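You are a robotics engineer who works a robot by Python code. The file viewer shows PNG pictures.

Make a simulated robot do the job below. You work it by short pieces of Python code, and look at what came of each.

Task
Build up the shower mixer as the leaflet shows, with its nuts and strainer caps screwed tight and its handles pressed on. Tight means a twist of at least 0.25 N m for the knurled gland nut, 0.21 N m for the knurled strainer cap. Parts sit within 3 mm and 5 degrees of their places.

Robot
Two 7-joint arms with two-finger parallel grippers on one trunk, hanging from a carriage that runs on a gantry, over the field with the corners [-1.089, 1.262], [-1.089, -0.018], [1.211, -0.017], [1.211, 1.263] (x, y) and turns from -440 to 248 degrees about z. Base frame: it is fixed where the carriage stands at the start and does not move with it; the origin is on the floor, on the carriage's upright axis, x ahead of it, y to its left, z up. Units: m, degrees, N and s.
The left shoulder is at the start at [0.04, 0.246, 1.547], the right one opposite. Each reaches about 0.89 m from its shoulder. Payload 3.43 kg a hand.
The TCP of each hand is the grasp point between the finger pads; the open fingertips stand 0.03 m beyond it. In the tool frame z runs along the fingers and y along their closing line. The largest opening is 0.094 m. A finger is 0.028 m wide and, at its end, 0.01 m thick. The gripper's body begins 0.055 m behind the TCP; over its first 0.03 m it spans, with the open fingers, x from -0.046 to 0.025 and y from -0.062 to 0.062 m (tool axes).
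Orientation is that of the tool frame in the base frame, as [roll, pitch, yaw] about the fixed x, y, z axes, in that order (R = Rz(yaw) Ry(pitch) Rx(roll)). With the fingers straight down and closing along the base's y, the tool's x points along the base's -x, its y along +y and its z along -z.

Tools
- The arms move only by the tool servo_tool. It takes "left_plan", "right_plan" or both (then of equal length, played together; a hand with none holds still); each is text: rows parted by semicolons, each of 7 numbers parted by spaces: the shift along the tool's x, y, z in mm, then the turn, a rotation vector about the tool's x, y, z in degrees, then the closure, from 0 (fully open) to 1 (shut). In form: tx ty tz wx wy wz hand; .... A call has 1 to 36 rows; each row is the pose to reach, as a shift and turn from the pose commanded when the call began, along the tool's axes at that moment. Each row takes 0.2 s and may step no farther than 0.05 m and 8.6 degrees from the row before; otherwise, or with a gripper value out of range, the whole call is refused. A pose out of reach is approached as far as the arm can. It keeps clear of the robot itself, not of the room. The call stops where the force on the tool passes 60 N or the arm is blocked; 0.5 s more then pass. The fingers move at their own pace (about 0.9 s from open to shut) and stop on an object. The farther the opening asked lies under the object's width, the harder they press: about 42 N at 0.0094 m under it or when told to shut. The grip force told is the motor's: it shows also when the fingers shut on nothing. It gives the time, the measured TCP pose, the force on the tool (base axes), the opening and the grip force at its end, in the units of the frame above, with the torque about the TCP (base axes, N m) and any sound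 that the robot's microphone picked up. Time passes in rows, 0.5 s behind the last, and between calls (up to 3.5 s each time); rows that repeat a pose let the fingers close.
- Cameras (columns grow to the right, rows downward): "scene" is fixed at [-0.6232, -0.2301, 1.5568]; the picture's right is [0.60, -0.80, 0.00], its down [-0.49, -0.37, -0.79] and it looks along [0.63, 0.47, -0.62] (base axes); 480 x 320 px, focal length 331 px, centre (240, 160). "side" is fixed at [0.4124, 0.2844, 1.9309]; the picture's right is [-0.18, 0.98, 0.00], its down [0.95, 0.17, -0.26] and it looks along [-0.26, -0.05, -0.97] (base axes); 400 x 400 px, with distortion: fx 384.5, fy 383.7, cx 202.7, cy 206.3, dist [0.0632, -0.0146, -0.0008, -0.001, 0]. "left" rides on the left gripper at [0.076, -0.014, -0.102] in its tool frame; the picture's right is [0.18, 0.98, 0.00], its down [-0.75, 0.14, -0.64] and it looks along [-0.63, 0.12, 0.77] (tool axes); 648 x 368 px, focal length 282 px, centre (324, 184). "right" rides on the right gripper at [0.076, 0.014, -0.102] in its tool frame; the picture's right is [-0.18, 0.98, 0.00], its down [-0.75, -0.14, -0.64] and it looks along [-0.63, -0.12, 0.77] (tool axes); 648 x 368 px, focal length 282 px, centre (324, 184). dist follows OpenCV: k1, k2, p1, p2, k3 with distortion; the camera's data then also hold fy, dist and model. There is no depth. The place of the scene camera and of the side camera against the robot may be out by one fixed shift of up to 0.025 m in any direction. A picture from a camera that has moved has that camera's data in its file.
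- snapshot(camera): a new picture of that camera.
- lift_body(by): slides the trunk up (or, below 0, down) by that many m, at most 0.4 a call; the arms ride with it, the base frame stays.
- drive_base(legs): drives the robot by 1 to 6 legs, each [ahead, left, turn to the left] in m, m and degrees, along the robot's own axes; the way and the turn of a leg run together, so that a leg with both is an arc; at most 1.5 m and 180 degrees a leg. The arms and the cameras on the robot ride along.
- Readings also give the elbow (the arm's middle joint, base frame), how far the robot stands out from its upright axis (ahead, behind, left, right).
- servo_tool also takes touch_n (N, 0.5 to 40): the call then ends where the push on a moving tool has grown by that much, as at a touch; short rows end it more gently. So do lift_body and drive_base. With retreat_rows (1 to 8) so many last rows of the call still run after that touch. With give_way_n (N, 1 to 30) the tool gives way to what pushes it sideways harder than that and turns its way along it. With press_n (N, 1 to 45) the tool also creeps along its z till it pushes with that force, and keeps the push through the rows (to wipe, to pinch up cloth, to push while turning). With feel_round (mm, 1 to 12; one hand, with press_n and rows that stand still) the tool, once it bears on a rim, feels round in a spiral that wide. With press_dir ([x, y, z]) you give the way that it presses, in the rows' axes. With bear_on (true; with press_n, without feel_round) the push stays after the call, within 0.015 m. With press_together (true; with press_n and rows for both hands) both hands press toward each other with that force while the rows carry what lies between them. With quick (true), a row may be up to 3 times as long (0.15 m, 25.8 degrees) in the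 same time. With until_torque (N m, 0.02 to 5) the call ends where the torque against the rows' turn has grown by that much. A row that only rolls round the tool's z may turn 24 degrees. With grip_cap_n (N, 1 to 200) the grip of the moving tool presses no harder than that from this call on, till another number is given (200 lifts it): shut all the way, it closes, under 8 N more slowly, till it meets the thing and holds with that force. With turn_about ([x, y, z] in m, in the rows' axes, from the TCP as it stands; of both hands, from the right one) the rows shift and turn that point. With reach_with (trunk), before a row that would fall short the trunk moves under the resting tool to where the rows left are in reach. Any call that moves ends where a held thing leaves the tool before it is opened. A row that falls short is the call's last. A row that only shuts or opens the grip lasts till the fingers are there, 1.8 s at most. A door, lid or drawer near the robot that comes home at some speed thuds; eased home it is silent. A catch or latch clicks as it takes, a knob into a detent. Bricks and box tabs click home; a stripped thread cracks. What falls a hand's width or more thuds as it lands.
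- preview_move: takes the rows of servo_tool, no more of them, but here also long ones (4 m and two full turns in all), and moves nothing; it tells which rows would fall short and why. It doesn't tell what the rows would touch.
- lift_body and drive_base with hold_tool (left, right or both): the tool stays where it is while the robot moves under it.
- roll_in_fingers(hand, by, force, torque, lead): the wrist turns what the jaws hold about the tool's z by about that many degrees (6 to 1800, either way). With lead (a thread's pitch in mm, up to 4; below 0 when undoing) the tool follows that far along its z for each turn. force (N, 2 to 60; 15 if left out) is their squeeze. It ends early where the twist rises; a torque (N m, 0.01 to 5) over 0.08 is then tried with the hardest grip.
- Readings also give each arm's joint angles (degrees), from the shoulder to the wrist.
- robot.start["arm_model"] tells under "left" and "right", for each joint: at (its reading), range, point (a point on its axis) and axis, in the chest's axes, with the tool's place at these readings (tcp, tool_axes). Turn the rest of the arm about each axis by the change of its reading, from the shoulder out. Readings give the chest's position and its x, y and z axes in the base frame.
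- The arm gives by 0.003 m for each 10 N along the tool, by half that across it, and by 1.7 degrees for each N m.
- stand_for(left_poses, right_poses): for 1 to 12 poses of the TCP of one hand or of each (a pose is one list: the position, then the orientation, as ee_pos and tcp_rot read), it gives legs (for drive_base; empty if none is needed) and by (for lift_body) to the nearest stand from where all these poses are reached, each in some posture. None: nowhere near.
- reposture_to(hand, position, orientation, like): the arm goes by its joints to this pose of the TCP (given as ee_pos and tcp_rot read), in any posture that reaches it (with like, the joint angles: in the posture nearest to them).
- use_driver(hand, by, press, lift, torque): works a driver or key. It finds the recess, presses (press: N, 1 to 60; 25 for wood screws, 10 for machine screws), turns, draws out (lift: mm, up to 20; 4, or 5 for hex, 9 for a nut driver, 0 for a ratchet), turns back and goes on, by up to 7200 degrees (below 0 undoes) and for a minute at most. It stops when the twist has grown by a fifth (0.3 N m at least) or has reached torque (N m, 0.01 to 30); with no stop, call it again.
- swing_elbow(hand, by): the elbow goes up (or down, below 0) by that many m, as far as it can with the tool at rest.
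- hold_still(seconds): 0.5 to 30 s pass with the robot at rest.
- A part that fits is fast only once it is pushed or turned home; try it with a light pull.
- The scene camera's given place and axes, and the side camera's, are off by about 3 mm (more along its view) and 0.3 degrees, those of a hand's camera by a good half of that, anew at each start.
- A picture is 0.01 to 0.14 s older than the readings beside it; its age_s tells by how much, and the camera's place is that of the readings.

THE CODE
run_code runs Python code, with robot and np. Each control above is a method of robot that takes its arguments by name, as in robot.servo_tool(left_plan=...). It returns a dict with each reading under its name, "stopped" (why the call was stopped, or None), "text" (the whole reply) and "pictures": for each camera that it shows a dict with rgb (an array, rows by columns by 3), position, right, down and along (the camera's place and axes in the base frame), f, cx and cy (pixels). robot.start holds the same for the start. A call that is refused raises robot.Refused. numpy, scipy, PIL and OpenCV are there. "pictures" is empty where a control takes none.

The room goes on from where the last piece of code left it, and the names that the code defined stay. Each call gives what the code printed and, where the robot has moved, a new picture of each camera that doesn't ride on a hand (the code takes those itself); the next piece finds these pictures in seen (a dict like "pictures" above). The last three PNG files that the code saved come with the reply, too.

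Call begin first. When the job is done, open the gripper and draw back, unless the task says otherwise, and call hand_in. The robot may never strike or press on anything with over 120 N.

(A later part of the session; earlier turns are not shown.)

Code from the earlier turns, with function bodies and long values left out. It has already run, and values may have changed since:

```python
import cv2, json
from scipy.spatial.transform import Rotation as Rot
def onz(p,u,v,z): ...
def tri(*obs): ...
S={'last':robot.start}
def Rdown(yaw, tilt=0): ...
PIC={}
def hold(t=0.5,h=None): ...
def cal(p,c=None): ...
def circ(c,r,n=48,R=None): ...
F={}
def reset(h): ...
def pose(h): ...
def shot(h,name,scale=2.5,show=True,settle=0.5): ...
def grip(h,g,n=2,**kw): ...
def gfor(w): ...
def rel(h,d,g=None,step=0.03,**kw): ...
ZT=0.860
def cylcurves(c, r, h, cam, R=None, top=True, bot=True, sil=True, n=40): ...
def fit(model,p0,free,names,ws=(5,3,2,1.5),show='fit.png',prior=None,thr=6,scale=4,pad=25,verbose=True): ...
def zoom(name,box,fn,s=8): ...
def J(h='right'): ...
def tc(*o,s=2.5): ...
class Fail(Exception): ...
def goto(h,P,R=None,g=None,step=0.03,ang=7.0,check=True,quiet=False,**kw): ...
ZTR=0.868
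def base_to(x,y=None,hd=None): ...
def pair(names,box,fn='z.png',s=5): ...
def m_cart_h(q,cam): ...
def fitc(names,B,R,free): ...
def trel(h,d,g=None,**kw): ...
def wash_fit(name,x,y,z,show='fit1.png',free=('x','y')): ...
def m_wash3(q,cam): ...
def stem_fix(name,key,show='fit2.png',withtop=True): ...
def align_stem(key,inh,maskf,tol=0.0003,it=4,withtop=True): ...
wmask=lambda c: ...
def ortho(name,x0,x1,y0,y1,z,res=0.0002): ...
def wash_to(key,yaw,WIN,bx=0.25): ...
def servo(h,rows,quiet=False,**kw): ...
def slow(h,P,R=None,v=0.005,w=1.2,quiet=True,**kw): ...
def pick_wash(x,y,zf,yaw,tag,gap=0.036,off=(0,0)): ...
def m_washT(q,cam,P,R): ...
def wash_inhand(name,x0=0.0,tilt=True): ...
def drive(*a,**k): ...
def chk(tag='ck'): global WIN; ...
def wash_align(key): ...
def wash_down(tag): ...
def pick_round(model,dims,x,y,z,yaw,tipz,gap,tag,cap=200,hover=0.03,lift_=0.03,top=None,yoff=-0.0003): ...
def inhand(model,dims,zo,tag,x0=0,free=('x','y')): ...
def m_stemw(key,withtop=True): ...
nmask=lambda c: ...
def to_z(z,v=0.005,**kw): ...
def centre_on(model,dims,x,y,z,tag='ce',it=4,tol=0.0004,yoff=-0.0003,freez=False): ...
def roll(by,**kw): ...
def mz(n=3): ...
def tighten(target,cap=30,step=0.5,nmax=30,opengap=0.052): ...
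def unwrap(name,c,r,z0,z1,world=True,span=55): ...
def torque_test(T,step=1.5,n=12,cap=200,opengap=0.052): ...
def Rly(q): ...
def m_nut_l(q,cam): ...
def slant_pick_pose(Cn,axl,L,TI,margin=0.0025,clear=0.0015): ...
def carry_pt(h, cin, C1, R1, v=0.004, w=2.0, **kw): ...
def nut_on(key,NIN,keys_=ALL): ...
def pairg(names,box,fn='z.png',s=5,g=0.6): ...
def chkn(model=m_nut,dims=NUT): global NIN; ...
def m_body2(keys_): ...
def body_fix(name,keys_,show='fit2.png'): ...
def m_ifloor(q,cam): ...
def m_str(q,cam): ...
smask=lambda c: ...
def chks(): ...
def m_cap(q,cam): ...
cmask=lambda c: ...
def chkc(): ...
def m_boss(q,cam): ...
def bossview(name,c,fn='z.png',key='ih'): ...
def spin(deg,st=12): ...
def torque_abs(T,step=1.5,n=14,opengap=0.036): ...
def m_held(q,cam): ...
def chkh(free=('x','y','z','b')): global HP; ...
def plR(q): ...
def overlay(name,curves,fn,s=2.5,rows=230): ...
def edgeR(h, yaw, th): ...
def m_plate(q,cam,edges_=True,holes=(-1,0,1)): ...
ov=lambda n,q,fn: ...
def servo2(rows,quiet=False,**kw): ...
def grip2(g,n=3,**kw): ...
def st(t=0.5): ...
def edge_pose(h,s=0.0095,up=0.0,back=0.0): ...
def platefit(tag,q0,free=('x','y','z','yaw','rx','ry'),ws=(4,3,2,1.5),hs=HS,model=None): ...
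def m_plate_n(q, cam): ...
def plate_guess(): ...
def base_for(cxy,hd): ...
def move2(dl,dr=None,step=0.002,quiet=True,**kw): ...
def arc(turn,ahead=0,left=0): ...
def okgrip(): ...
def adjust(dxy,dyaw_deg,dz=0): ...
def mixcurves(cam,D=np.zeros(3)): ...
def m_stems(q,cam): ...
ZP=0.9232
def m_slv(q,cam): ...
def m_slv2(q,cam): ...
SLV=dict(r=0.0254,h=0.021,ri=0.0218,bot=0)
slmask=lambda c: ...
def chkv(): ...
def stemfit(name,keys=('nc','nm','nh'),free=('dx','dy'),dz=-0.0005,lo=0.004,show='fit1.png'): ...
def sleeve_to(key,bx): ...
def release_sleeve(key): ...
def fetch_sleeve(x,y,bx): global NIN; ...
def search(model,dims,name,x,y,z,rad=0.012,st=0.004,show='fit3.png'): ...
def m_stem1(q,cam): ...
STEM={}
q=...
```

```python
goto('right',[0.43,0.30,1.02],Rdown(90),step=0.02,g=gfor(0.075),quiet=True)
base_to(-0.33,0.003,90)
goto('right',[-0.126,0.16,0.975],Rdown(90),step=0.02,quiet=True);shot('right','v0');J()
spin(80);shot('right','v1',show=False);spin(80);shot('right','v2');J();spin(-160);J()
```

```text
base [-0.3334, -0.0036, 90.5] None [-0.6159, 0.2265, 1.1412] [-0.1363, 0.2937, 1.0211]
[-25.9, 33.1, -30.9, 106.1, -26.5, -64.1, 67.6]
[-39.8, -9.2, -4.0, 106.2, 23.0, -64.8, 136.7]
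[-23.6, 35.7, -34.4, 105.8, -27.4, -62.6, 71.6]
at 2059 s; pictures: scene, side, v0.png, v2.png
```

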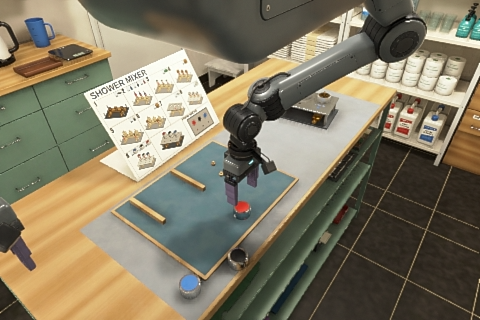

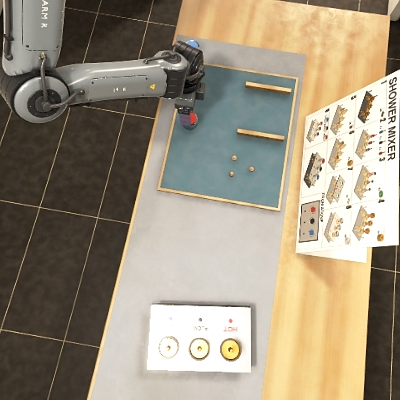

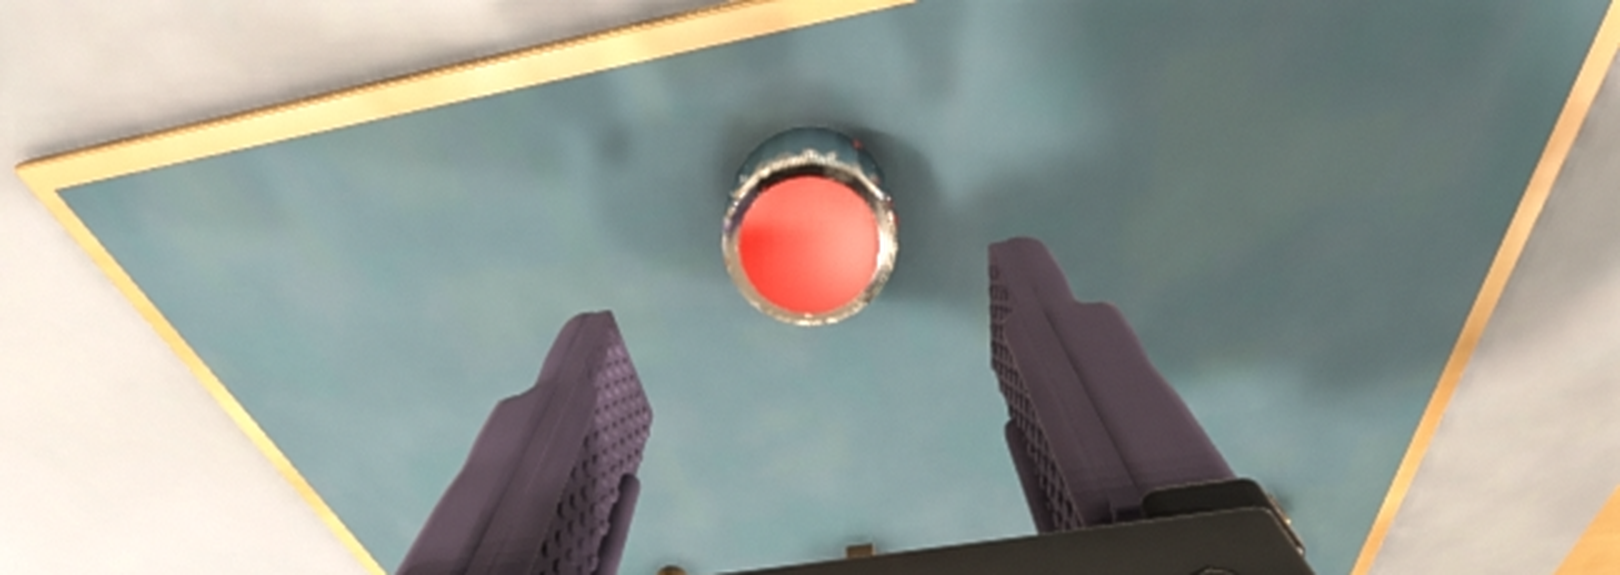

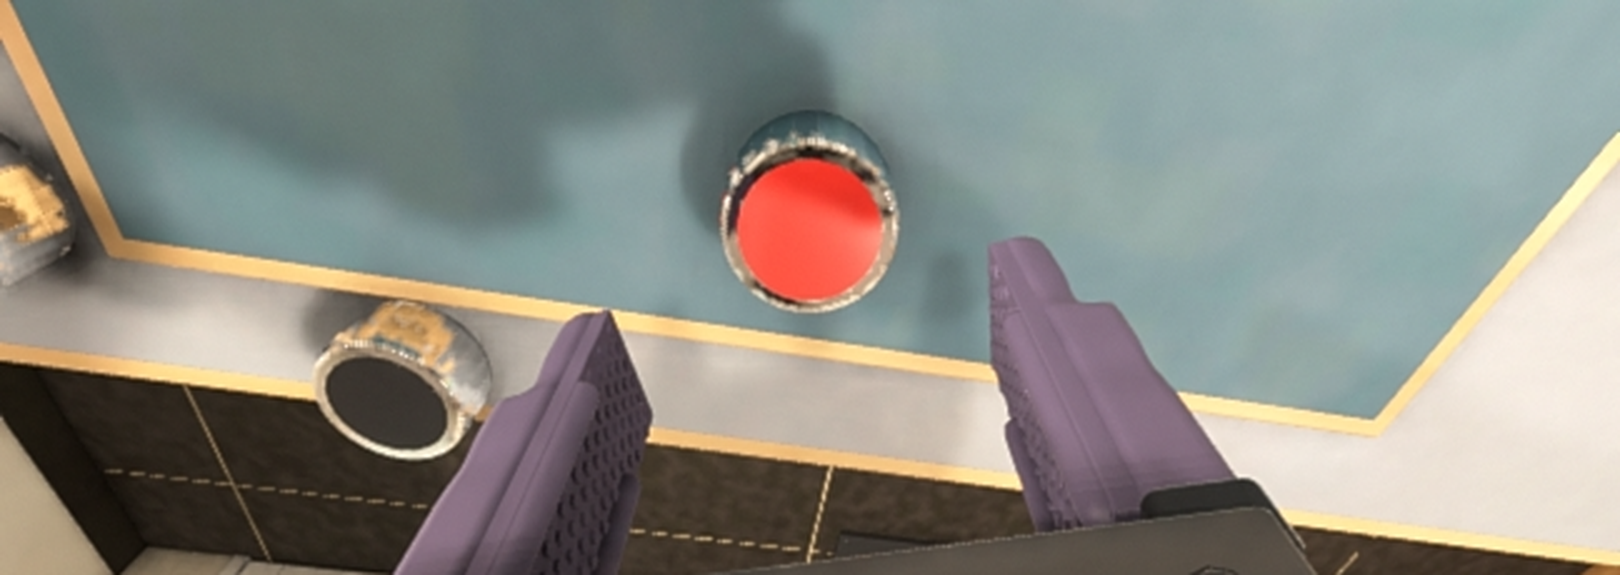

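```python
def m_disc(q,cam): return [(circ(np.array([q['x'],q['y'],q['z']+q['h']]),q['ri'],48),True)]
def m_hdl(q,cam):
    c=np.array([q['x'],q['y'],q['z']]);v=cam-c;a0=np.arctan2(v[1],v[0]);a=a0+np.pi+np.linspace(-1.2,1.2,20)
    return m_disc(q,cam)+cylcurves(c,q['r'],q['h']-0.003,cam,top=False)+[(c+np.stack([(q['r']-0.0007)*np.cos(a),(q['r']-0.0007)*np.sin(a),0*a+q['h']-0.0015],1),False)]
def redc(name,col):
    p=PIC[name];im=p['rgb'].astype(int)
    m={'red':(im[...,0]-im[...,1]>70)&(im[...,0]-im[...,2]>70)&(abs(im[...,1]-im[...,2])<35),'blue':(im[...,2]-im[...,0]>60)}[col]
    n,lab,stt,cen=cv2.connectedComponentsWithStats(m[:200].astype(np.uint8));k=1+np.argmax(stt[1:,4]);return cen[k]+0.5
X,e=tri(*[(cal(PIC[n]),*redc(n,'red')) for n in ('v0','v1','v2')]);print(X,e)
qd=fit(m_disc,dict(x=X[0],y=X[1],z=ZTR,h=X[2]-ZTR,ri=0.019),['x','y','h','ri'],['v0','v1','v2'],ws=(4,3,2,1.5),show=None)
qd=fit(m_hdl,dict(qd,r=0.024),['r'],['v0','v1','v2'],ws=(3,2,1.5),show='fit.png')
```

```text
[-0.1262  0.1639  0.8911] [1.1, 3.3, 2.5]
{'x': -0.1253, 'y': 0.1642, 'z': 0.868, 'h': 0.0269, 'ri': 0.0199, '_med': 0.2686, '_n': 103.0}
{'x': -0.1253, 'y': 0.1642, 'z': 0.868, 'h': 0.0269, 'ri': 0.0199, '_med': 0.4817, '_n': 209.0, 'r': 0.0233}
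at 2059 s; pictures: fit.png
```

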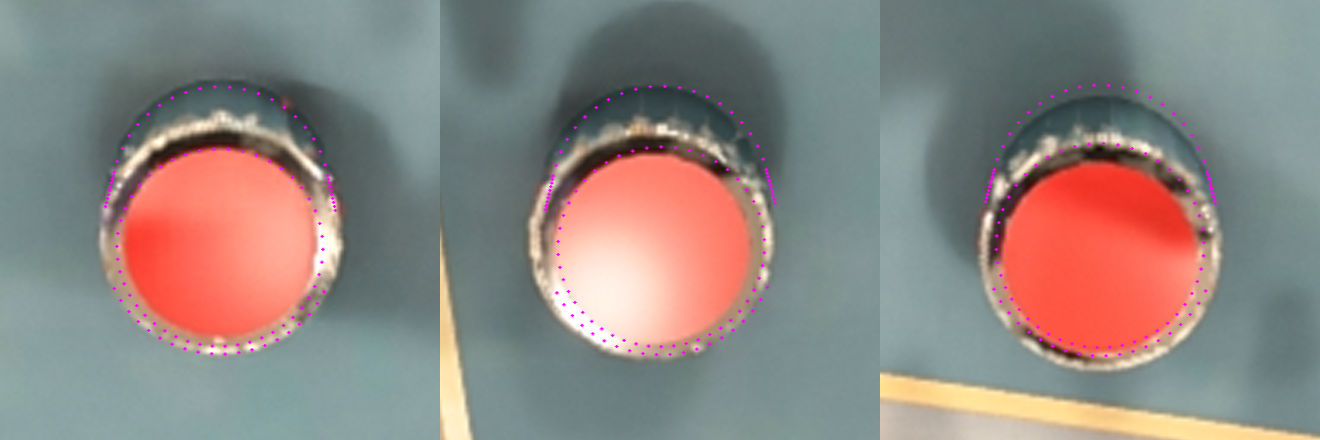

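```python
qd=fit(m_disc,dict(x=-0.1255,y=0.1628,z=ZTR,h=0.030,ri=0.0183),['x','y','h','ri'],['v0','v1','v2'],ws=(3,2,1.5),show=None)
qd=fit(m_hdl,dict(qd,r=0.024),['r'],['v0','v1','v2'],ws=(3,2,1.5),show='fit.png')
```

```text
{'x': -0.1255, 'y': 0.1625, 'z': 0.868, 'h': 0.0282, 'ri': 0.0188, '_med': 0.2617, '_n': 143.0}
{'x': -0.1255, 'y': 0.1625, 'z': 0.868, 'h': 0.0282, 'ri': 0.0188, '_med': 0.3902, '_n': 292.0, 'r': 0.0231}
at 2059 s; pictures: fit.png
```

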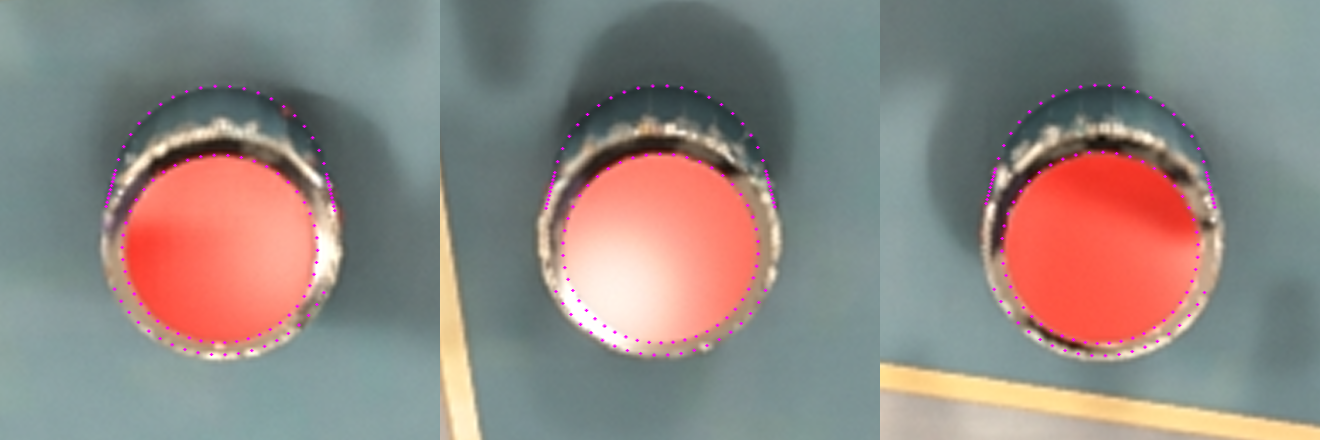

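```python
HDL=dict(r=0.0234,h=0.0282,ri=0.0188)
NIN=pick_round(m_disc,HDL,qd['x'],qd['y'],ZTR,90,0.006,0.062,'k',cap=200,hover=0.015,lift_=0.02)
def chkd():
    v=inhand(m_disc,HDL,NIN[2],'ck',x0=NIN[0])
    if abs(v[0]-NIN[0])>0.001: raise Fail('moved in hand')
slow('right',[-0.126,0.25,0.932],Rdown(90),v=0.005);chkd()
for i in range(3): drive(dx=0.145);chkd()
print(pose('right')[0]);J()
```

```text
off [-0.5832  0.7593] 0.38 47
off [ 0.0692 -0.9698] 0.36 40
off [0.2294 0.6071] 0.22 41
off [-0.5425  0.3153] 0.33 41
off [-0.4651  0.2917] 0.31 41
right t 2069.2 pos [-0.1252, 0.1618, 0.905] rot [180.0, 0.1, -90.1] F [0.4, 0.3, -0.3] M [0.02, 0.0, 0.0] gap 0.0454 gf 42.1 stop None
in hand [-0.1878 -0.1894 37.1945] 0.16 36 gap 0.0454 F [-0.5, 0.07, -0.56]
in hand [-0.1331 -0.4437 37.1945] 0.25 32 gap 0.0454 F [-0.06, 0.41, -0.23]
base [-0.1843, -0.0028, 90.7] None [-0.4731, 0.227, 1.1417] [0.0185, 0.2514, 0.9316]
in hand [-0.2426 -0.2458 37.1944] 0.18 30 gap 0.0454 F [0.13, 0.14, -0.01]
base [-0.0447, -0.0055, 90.4] None [-0.3255, 0.2263, 1.1409] [0.1641, 0.2522, 0.9326]
in hand [-0.2231 -0.2918 37.1946] 0.22 31 gap 0.0454 F [0.0, 0.01, -0.43]
base [0.1036, -0.002, 90.3] None [-0.1829, 0.2266, 1.1415] [0.3082, 0.2531, 0.9312]
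in hand [-0.249  -0.1782 37.1947] 0.29 31 gap 0.0454 F [-0.37, -0.07, -0.48]
[0.3086 0.2525 0.932 ]
[-10.7, 26.3, -31.0, 88.2, -34.1, -60.3, 68.0]
at 2082 s; pictures: scene, side, fit1.png, fit2.png
```

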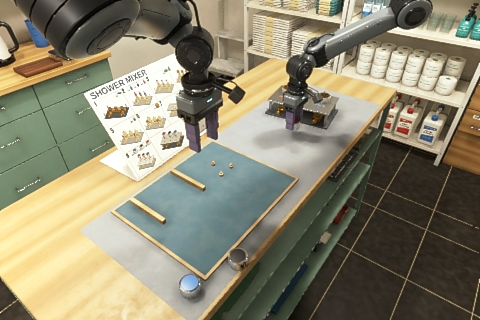

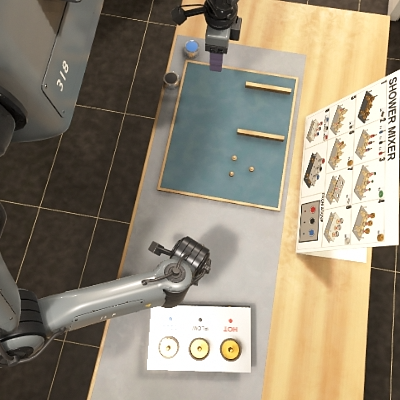

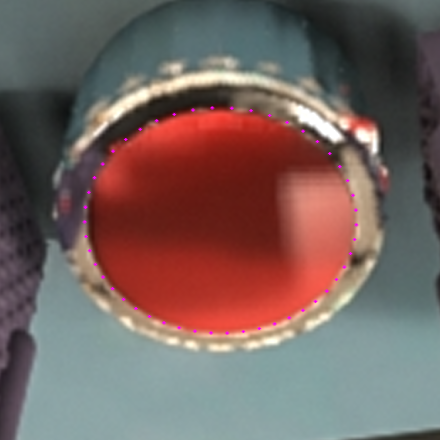

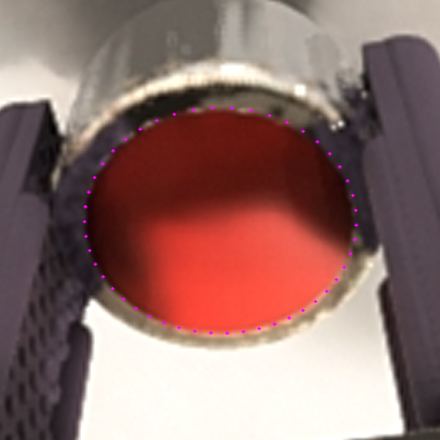

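```python
SX={k:(STEM[k][:2]+F[k][:2])/2 for k in STEM}
def handle_to(key,bx):
    R=Rdown(90);tgt=np.r_[SX[key],0]-R.apply(NIN);zc=0.968+NIN[2]
    to_z(zc,v=0.008);slow('right',[pose('right')[0][0],tgt[1],zc],R,v=0.006);drive(dx=bx-S['last']['robot x, y, heading'][0]);chkd()
    slow('right',[tgt[0],tgt[1],zc],R,v=0.006)
    to_z(0.964+NIN[2],v=0.002)
    for i in range(3):
        p=shot('right','s1',show=False);P,R=p['tcp'];c=P+R.apply(NIN);d=SX[key]-c[:2];print('need',d*1000)
        if np.linalg.norm(d)<0.0004 or i==2: break
        rel('right',[*(d*0.8),0],quiet=True)
    overlay('s1',[circ(np.r_[F[k][:2],ZP+0.021],0.0254,40) for k in STEM]+[circ(np.r_[F[k][:2],ZP],0.0254,40) for k in STEM],'o1.png')
    r=rel('right',[0,0,-0.02],step=0.001,touch_n=3)
    P,R=pose('right');c=P+R.apply(NIN);print('bottom',c);return c
NIN=np.array([-0.0002,-0.0003,0.0368])
c=handle_to('nh',0.22)
shot('right','s2')
```

```text
base [0.2189, 0.0001, 90.6] None [-0.0675, 0.2264, 1.1427] [0.4252, 0.3805, 1.004]
in hand [ 0.1017 -0.5559 36.8001] 0.24 30 gap 0.0454 F [0.43, -0.1, -0.17]
need [-0.7682  0.2918]
need [-0.3544  0.1394]
right t 2100.1 pos [0.4858, 0.3812, 0.9843] rot [-180.0, -0.1, -90.0] F [0.0, -2.3, 2.5] M [-0.07, 0.01, 0.0] gap 0.0454 gf 41.7 stop stopped in row 21 (right hand): the force on the tool changed by as much as was asked; the commanded pose now lies on the row's line, as far along as the tool got
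   >> heard: snap
   >> stopped in row 21 (right hand): the force on the tool changed by as much as was asked; the commanded pose now lies on the row's line, as far along as the tool got
bottom [0.4861 0.3813 0.9475]
at 2101 s; pictures: scene, side, fit2.png, o1.png, s2.png
```

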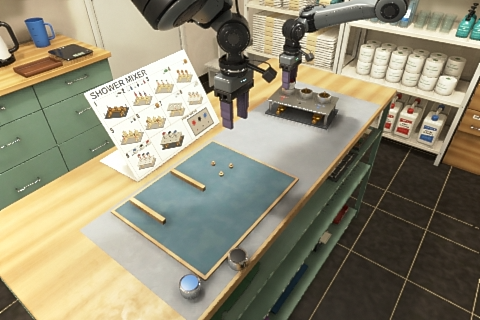

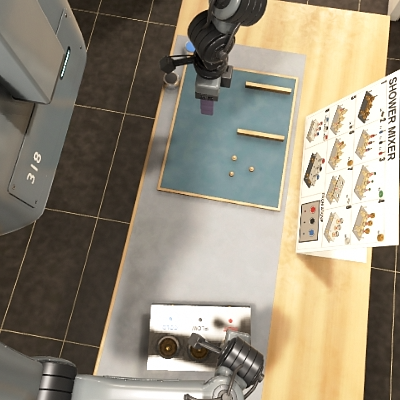

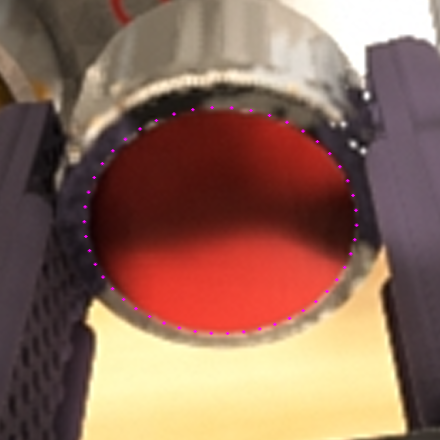

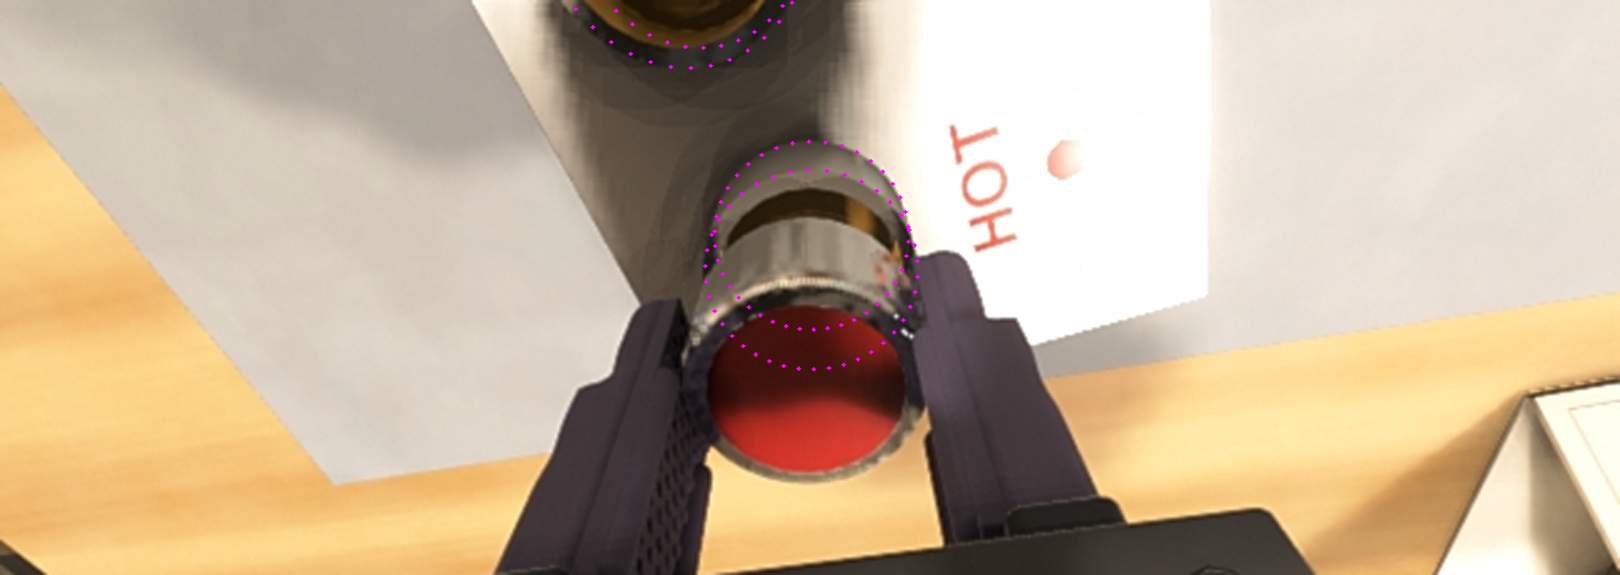

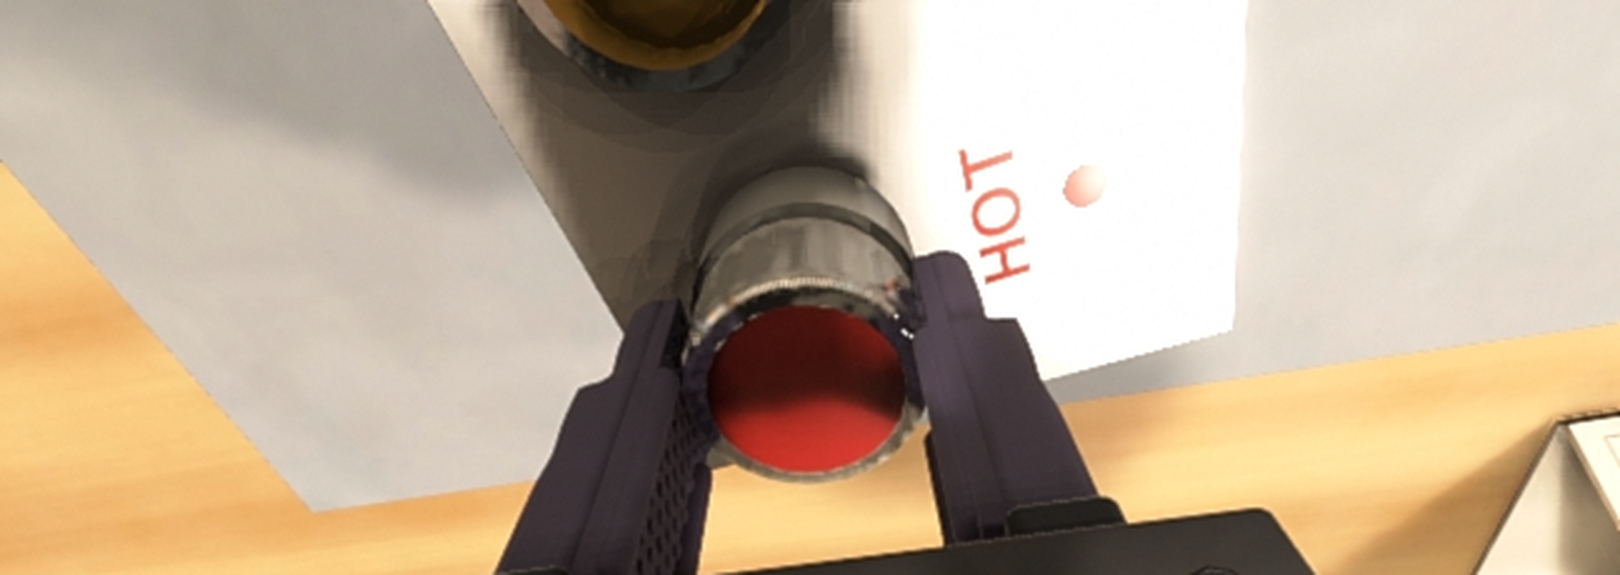

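```python
def press_test(N=18):
    z0=pose('right')[0][2]
    r=servo('right',[[0,0,0,0,0,0,1.0]]*10,press_n=N);print('sank',(z0-r['right_ee_pos'][2])*1000,r.get('right_mean force'))
    r=hold(0.5);print('rest',r['right_mean force'],r['right_ee_pos'])
    for i in range(8):
        f=r['right_mean force'][2]
        if f<-3: break
        servo('right',[[0,0,-(0.6 if f<4 else min(3,f*0.25)),0,0,0,1.0]],quiet=True);r=hold(0.5);print('pull',r['right_mean force'],r['right_ee_pos'])
    return r
r=press_test()
```

```text
right t 2102.7 pos [0.4859, 0.3814, 0.9843] rot [179.9, -0.1, -89.8] F [-1.2, -6.0, 16.3] M [-0.18, 0.05, 0.07] gap 0.0454 gf 41.8 stop None
sank -0.35332177708990997 [-1.09, -6.32, 16.96]
rest [-0.92, -5.38, 15.93] [0.4859, 0.3814, 0.9843]
pull [-0.67, -3.62, 8.95] [0.4859, 0.3814, 0.9843]
pull [-1.61, -2.26, 3.8] [0.4859, 0.3814, 0.9843]
pull [-2.02, -1.84, 0.51] [0.486, 0.3814, 0.9843]
pull [-1.74, -1.7, 0.44] [0.486, 0.3814, 0.9843]
pull [-0.02, 0.86, -3.34] [0.4859, 0.3813, 0.9843]
at 2107 s; pictures: scene, side
```

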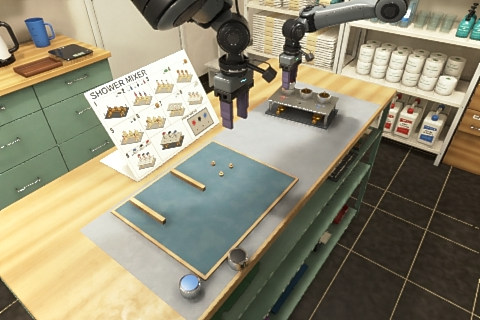

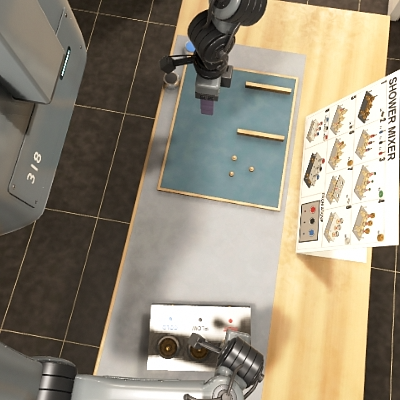

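```python
def release_handle(key):
    servo('right',[[0,0,0.6,0,0,0,1.0]],quiet=True)
    grip('right',gfor(0.051),quiet=True);grip('right',gfor(0.062),quiet=True);reset('right');rel('right',[0,0,0.035],step=0.008,quiet=True)
    shot('right','s2',show=False)
    q=fit(m_disc,dict(HDL,x=SX[key][0],y=SX[key][1],z=0.9475),['x','y'],['s2'],ws=(3,2,1.5),show='fit.png')
release_handle('nh')
goto('right',[0.40,0.28,1.025],Rdown(90),step=0.02,g=gfor(0.07),quiet=True)
base_to(-0.41,0.003,90)
goto('right',[-0.253,0.082,0.965],Rdown(90),step=0.02,quiet=True);shot('right','s0');J()
q=search(m_disc,HDL,'s0',-0.253,0.08,ZT,rad=0.008)
```

```text
{'r': 0.0234, 'h': 0.0282, 'ri': 0.0188, 'x': 0.4855, 'y': 0.3822, 'z': 0.9475, '_med': 0.2233, '_n': 46.0}
base [-0.4026, -0.0089, 91.2] None [-0.6915, 0.2225, 1.1407] [-0.2274, 0.2767, 1.0249]
[-15.9, 40.1, -63.0, 106.4, -4.8, -63.8, 75.2]
{'r': 0.0234, 'h': 0.0282, 'ri': 0.0188, 'x': -0.2516, 'y': 0.079, 'z': 0.86, '_med': 0.3258, '_n': 47.0}
at 2120 s; pictures: scene, side, fit.png, s0.png, fit3.png
```

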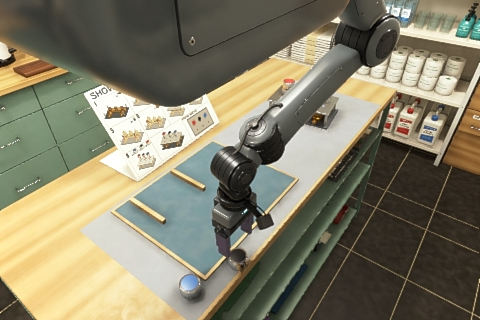

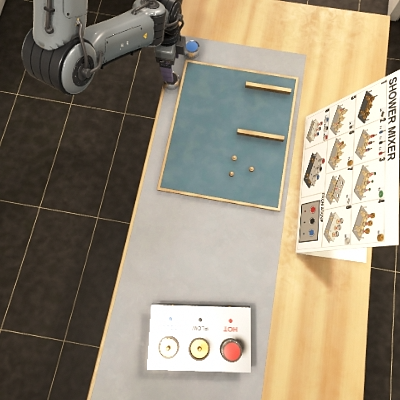

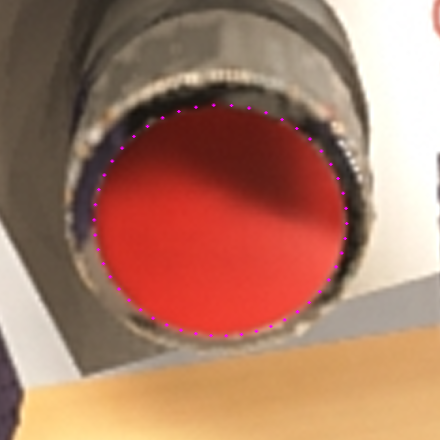

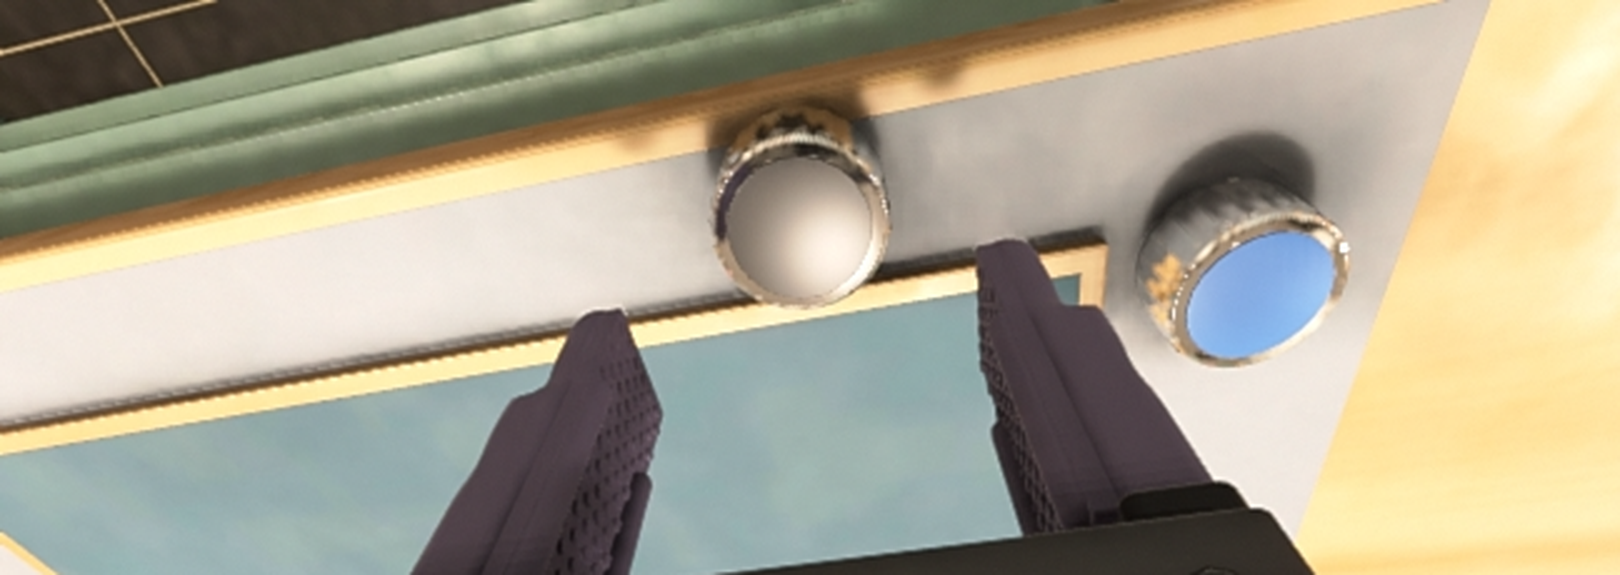

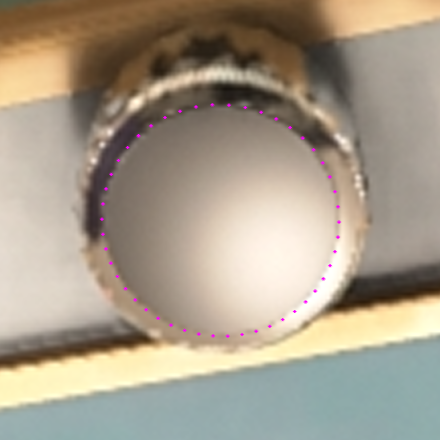

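```python
Xb=onz(cal(PIC['s0']),1260/2.5,295/2.5,ZT+0.0282);qb=search(m_disc,HDL,'s0',Xb[0],Xb[1],ZT,rad=0.004,show=None);BLUE=(qb['x'],qb['y'])
NIN=pick_round(m_disc,HDL,q['x'],q['y'],ZT,90,0.006,0.062,'k',cap=200,hover=0.015,lift_=0.028)
print(NIN)
slow('right',[-0.225,0.16,0.932],Rdown(90),v=0.005);chkd()
slow('right',[-0.205,0.25,0.932],Rdown(90),v=0.005);chkd()
for i in range(4): drive(dx=0.128);chkd()
print(pose('right')[0]);J()
```

```text
{'r': 0.0234, 'h': 0.0282, 'ri': 0.0188, 'x': -0.3721, 'y': 0.1206, 'z': 0.86, '_med': 0.3004, '_n': 50.0}
off [-0.9625 -0.3377] 0.29 39
off [0.1913 0.2333] 0.43 42
right t 2127.9 pos [-0.2525, 0.078, 0.8965] rot [-179.9, 0.0, -90.1] F [-0.3, -1.0, 1.2] M [0.01, 0.05, -0.02] gap 0.0461 gf 41.4 stop None
in hand [ 0.0763 -0.6811 36.1188] 0.39 37 gap 0.0461 F [-0.17, -0.19, -0.62]
[ 0.0001 -0.0007  0.0361]
right t 2132.8 pos [-0.2328, 0.1365, 0.9308] rot [179.8, -0.3, -90.1] F [0.1, 0.2, -0.3] M [-0.04, 0.01, -0.04] gap 0.0001 gf 32.6 stop stopped in row 14 (right hand): the held thing left the tool; the commanded pose is now the measured one
   >> stopped in row 14 (right hand): the held thing left the tool; the commanded pose is now the measured one
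Traceback (most recent call last):
  File "code210", line 4, in <module>
    slow('right',[-0.225,0.16,0.932],Rdown(90),v=0.005);chkd()
    ~~~~^^^^^^^^^^^^^^^^^^^^^^^^^^^^^^^^^^^^^^^^^^^^^^^
  File "code73", line 8, in slow
    if n<=35: return goto(h,P,R,step=v,ang=w,quiet=quiet,**kw)
                     ~~~~^^^^^^^^^^^^^^^^^^^^^^^^^^^^^^^^^^^^^
  File "code37", line 20, in goto
    return servo(h,rows,quiet=quiet,**kw)
  File "code71", line 5, in servo
    if r['stopped'] and 'left the tool' in r['stopped']: raise Fail('lost it')
                                                         ^^^^^^^^^^^^^^^^^^^^^
Fail: lost it
at 2133 s; pictures: scene, side, fit1.png, fit2.png
```

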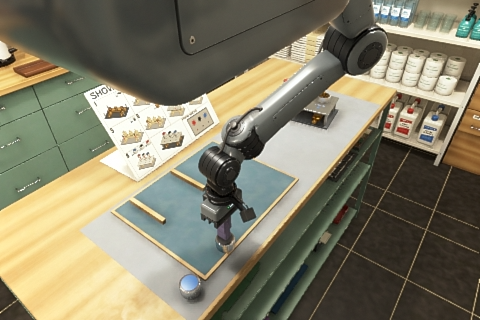

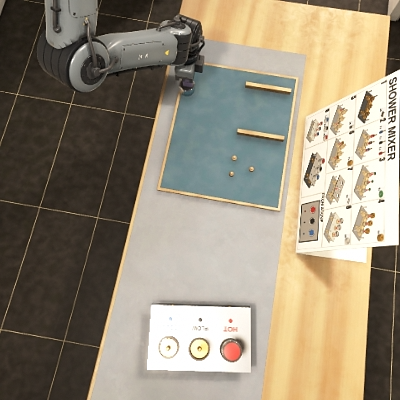

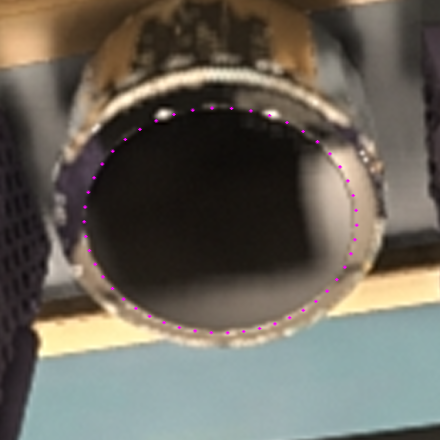

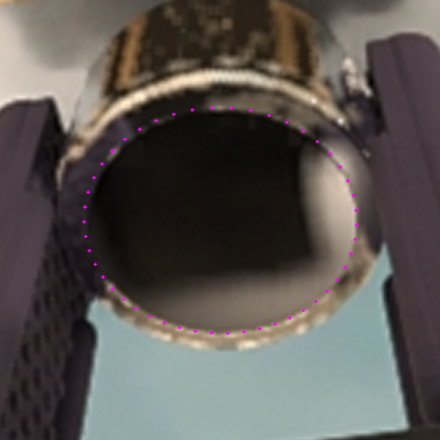

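```python
rel('right',[0,0,0.045],step=0.008,quiet=True);grip('right',gfor(0.075),quiet=True)
shot('right','s0')
goto('right',[-0.2328,0.09,0.975],Rdown(90),step=0.02,quiet=True);shot('right','s1')
```

```text
at 2138 s; pictures: scene, side, s0.png, s1.png
```

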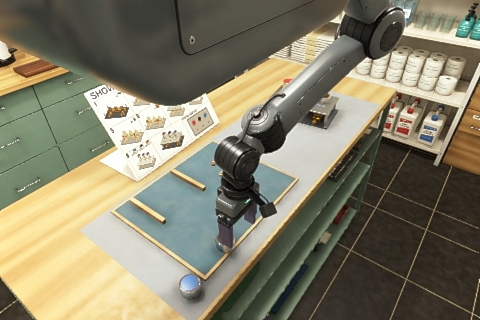

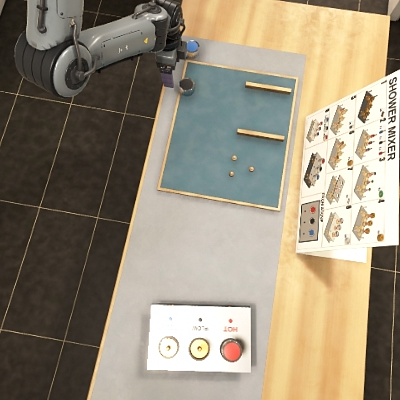

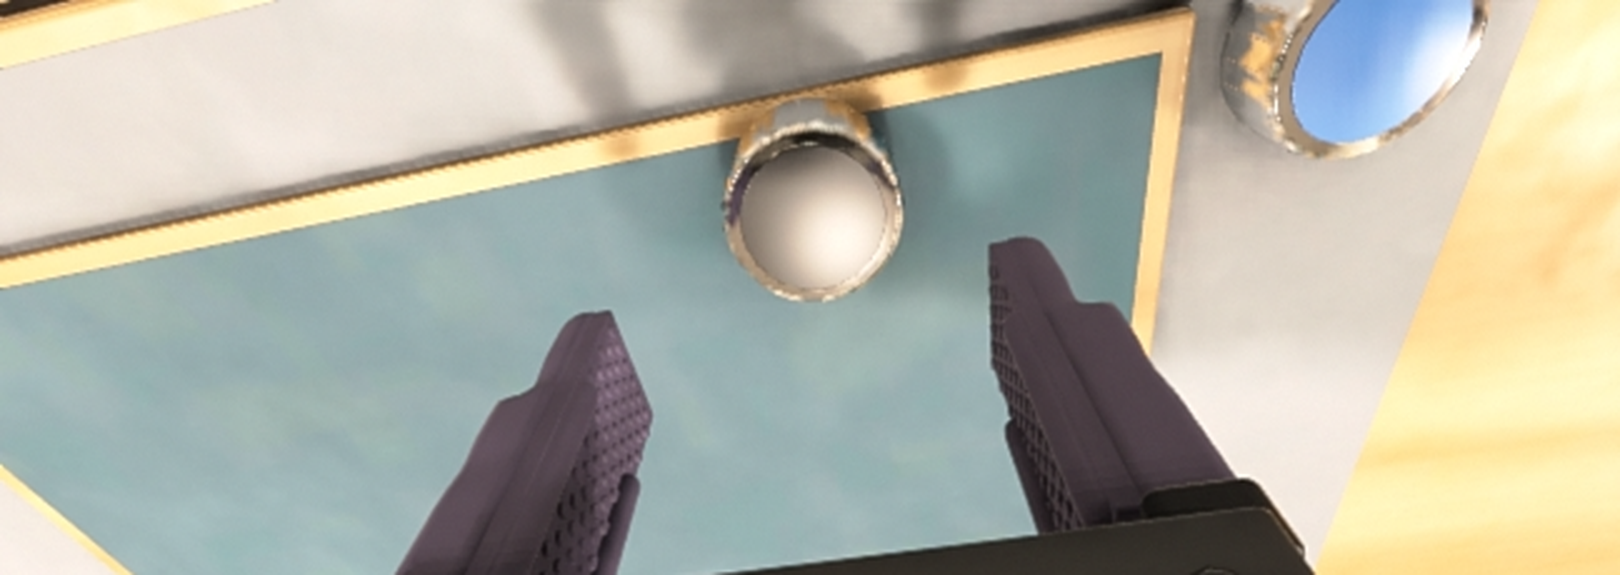

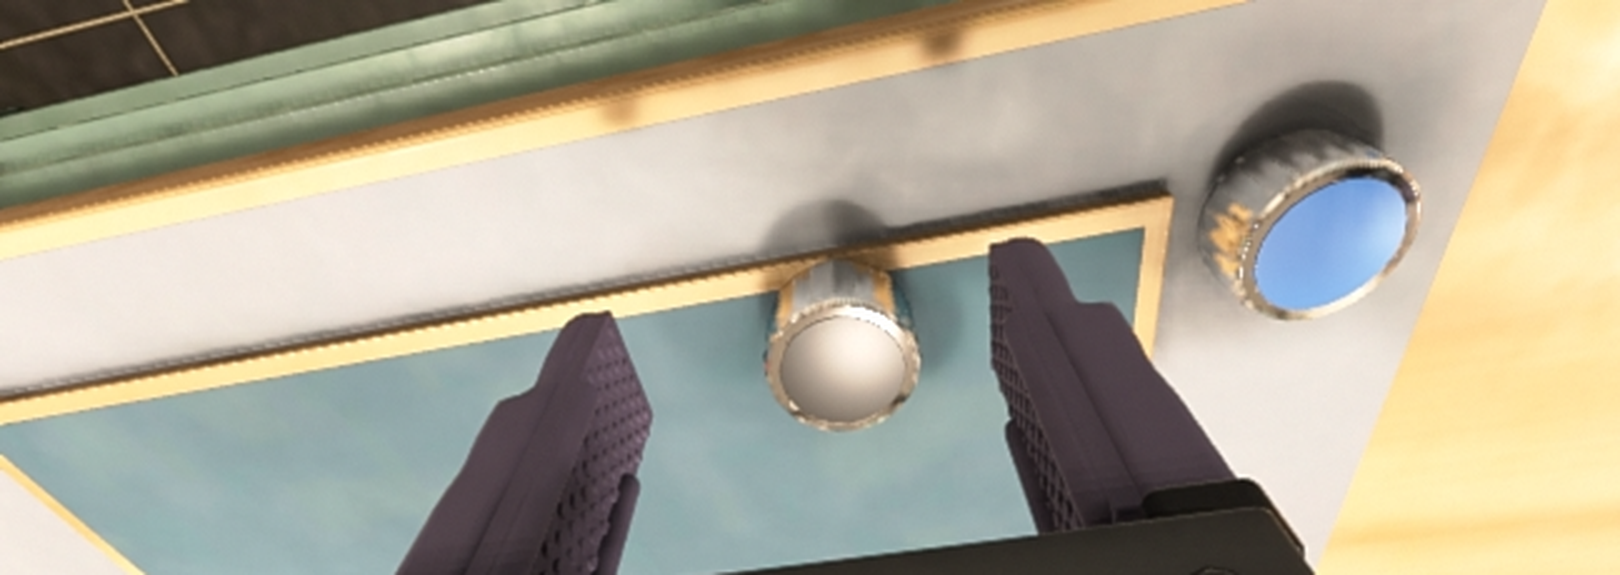

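```python
def m_hdl_t(q,cam):
    R=Rot.from_euler('xy',[q['a']*10,q['b']*10]);t=np.array([q['x'],q['y'],q['z']]);c=t-R.apply([0,0,HDL['h']])
    return [(circ(t,HDL['ri'],48,R),True)]+cylcurves(c,0.0232,0.025,cam,R,top=False,sil=False)
X=tc(('s0',815,218),('s1',842,368))
qt=fit(m_hdl_t,dict(x=X[0],y=X[1],z=X[2],a=0,b=0),['x','y','z','a','b'],['s0','s1'],ws=(4,3,2,1.5),show='fit.png',prior=dict(a=0.02,b=0.01));print(np.degrees(qt['a']*10),np.degrees(qt['b']*10))
```

```text
[-0.2349  0.1324  0.891 ] [0.3, 0.3]
{'x': -0.2345, 'y': 0.132, 'z': 0.8944, 'a': -0.0008, 'b': 0.0001, '_med': 0.3734, '_n': 124.0}
-0.4711122751296273 0.07484544367738778
at 2138 s; pictures: fit.png
```

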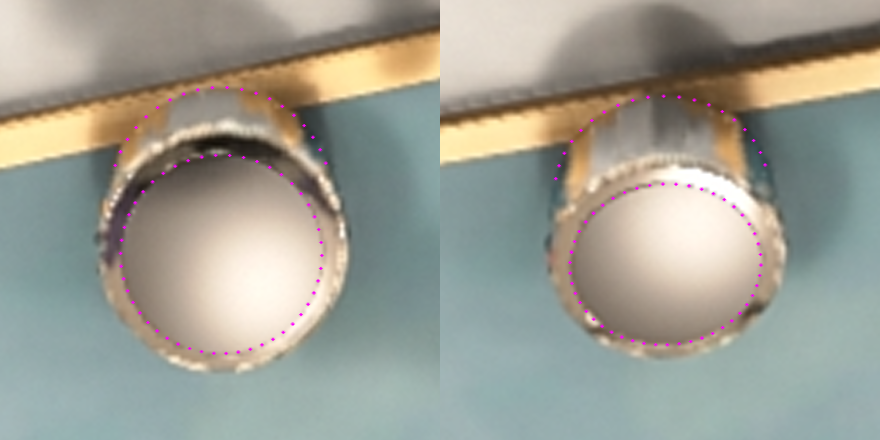

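```python
R=Rdown(90)
goto('right',[-0.2345,0.131,0.94],R,g=gfor(0.064),step=0.015,quiet=True)
r=goto('right',[-0.2345,0.131,0.908],R,step=0.004,touch_n=4)
grip('right',1.0,grip_cap_n=200)
shot('right','s2',show=False);zoom('s2',(254,60,394,210),'z.png',6)
slow('right',pose('right')[0]+[0,0.003,0.004],v=0.002);slow('right',pose('right')[0]+[0.003,0.03,0],v=0.004)
r=rel('right',[0,0,-0.012],step=0.001,touch_n=2.5)
grip('right',gfor(0.051),quiet=True);grip('right',gfor(0.064),quiet=True)
rel('right',[0,0,0.035],step=0.008,quiet=True);shot('right','s0',show=False);P=pose('right')[0]
q=search(m_disc,HDL,'s0',P[0],P[1],ZTR,rad=0.004)
```

```text
right t 2141.2 pos [-0.2348, 0.1315, 0.9075] rot [179.8, 0.2, -90.1] F [-0.3, -0.1, 0.1] M [0.01, 0.02, -0.03] gap 0.0642 gf 0.0 stop None
right t 2142.5 pos [-0.2346, 0.1316, 0.9075] rot [179.8, 0.2, -90.2] F [-0.7, 0.6, 0.1] M [0.01, -0.01, 0.0] gap 0.0458 gf 42.1 stop None
right t 2147.6 pos [-0.2307, 0.1641, 0.9082] rot [179.8, 0.2, -90.2] F [-0.5, -0.4, -0.1] M [-0.02, -0.03, -0.02] gap 0.0458 gf 42.0 stop stopped in row 6 (right hand): the force on the tool changed by as much as was asked; the commanded pose now lies on the row's line, as far along as the tool got
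   >> stopped in row 6 (right hand): the force on the tool changed by as much as was asked; the commanded pose now lies on the row's line, as far along as the tool got
{'r': 0.0234, 'h': 0.0282, 'ri': 0.0188, 'x': -0.2309, 'y': 0.1637, 'z': 0.868, '_med': 0.2682, '_n': 43.0}
at 2151 s; pictures: scene, side, z.png, fit3.png
```

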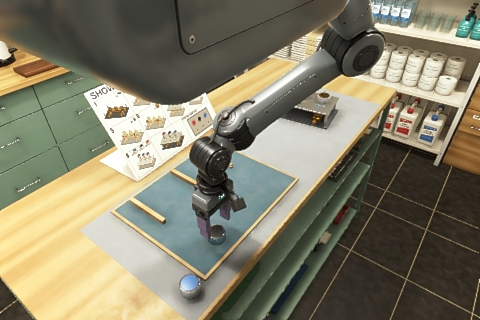

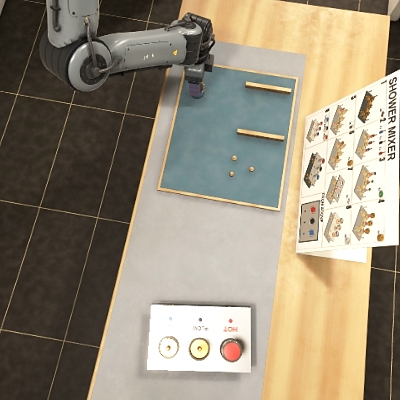

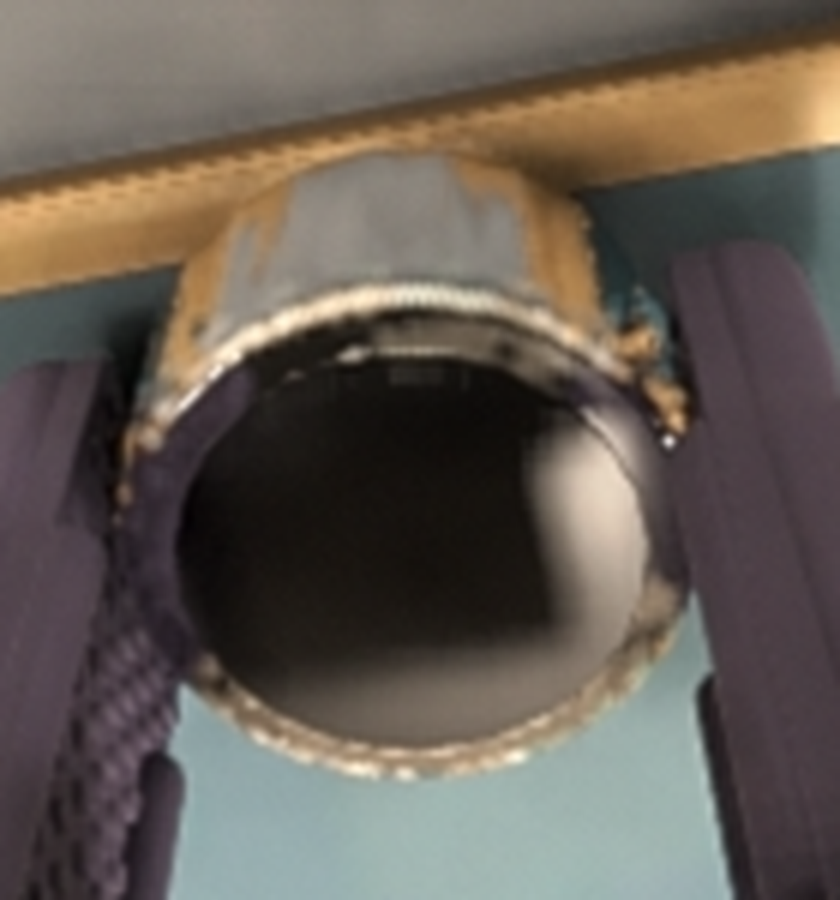

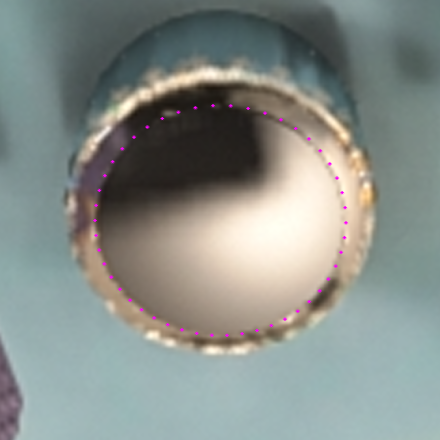

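```python
def pick_handle(x,y,z,lift_):
    global NIN
    R=Rdown(90);goto('right',[x,y,z+0.066],R,g=gfor(0.06),quiet=True,step=0.01)
    q=centre_on(m_disc,HDL,x,y,z,it=2,tol=0.001)
    P=pose('right')[0];r=goto('right',[P[0],P[1],z+0.035],R,step=0.004,quiet=True,touch_n=5)
    if r['stopped']: raise Fail('hit')
    q=centre_on(m_disc,HDL,q['x'],q['y'],z,it=3,tol=0.0005)
    gaps=[]
    for i in range(6):
        r=grip('right',1.0,grip_cap_n=200,quiet=True);g=hold(0.5)['right_finger_gap'];gaps.append(g)
        if g<=0.0455: break
        grip('right',gfor(0.054),quiet=True);spin(5)
    else: raise Fail('gaps %s'%gaps)
    print('gaps',gaps)
    zo=pose('right')[0][2]-z
    slow('right',pose('right')[0]+[0,0,lift_],Rdown(90),v=0.004)
    NIN=inhand(m_disc,HDL,zo,'kc');return NIN
pick_handle(q['x'],q['y'],ZTR,0.014)
```

```text
off [ 0.3671 -0.6435] 0.2 42 z 0.868
off [ 0.1364 -1.2515] 0.43 42 z 0.868
off [0.1262 0.3191] 0.24 44 z 0.868
gaps [0.0458, 0.0457, 0.0454]
in hand [-0.5152 -0.6379 34.765 ] 0.25 33 gap 0.0454 F [0.19, 0.36, -0.34]
at 2167 s; pictures: scene, side, fit1.png, fit2.png
```

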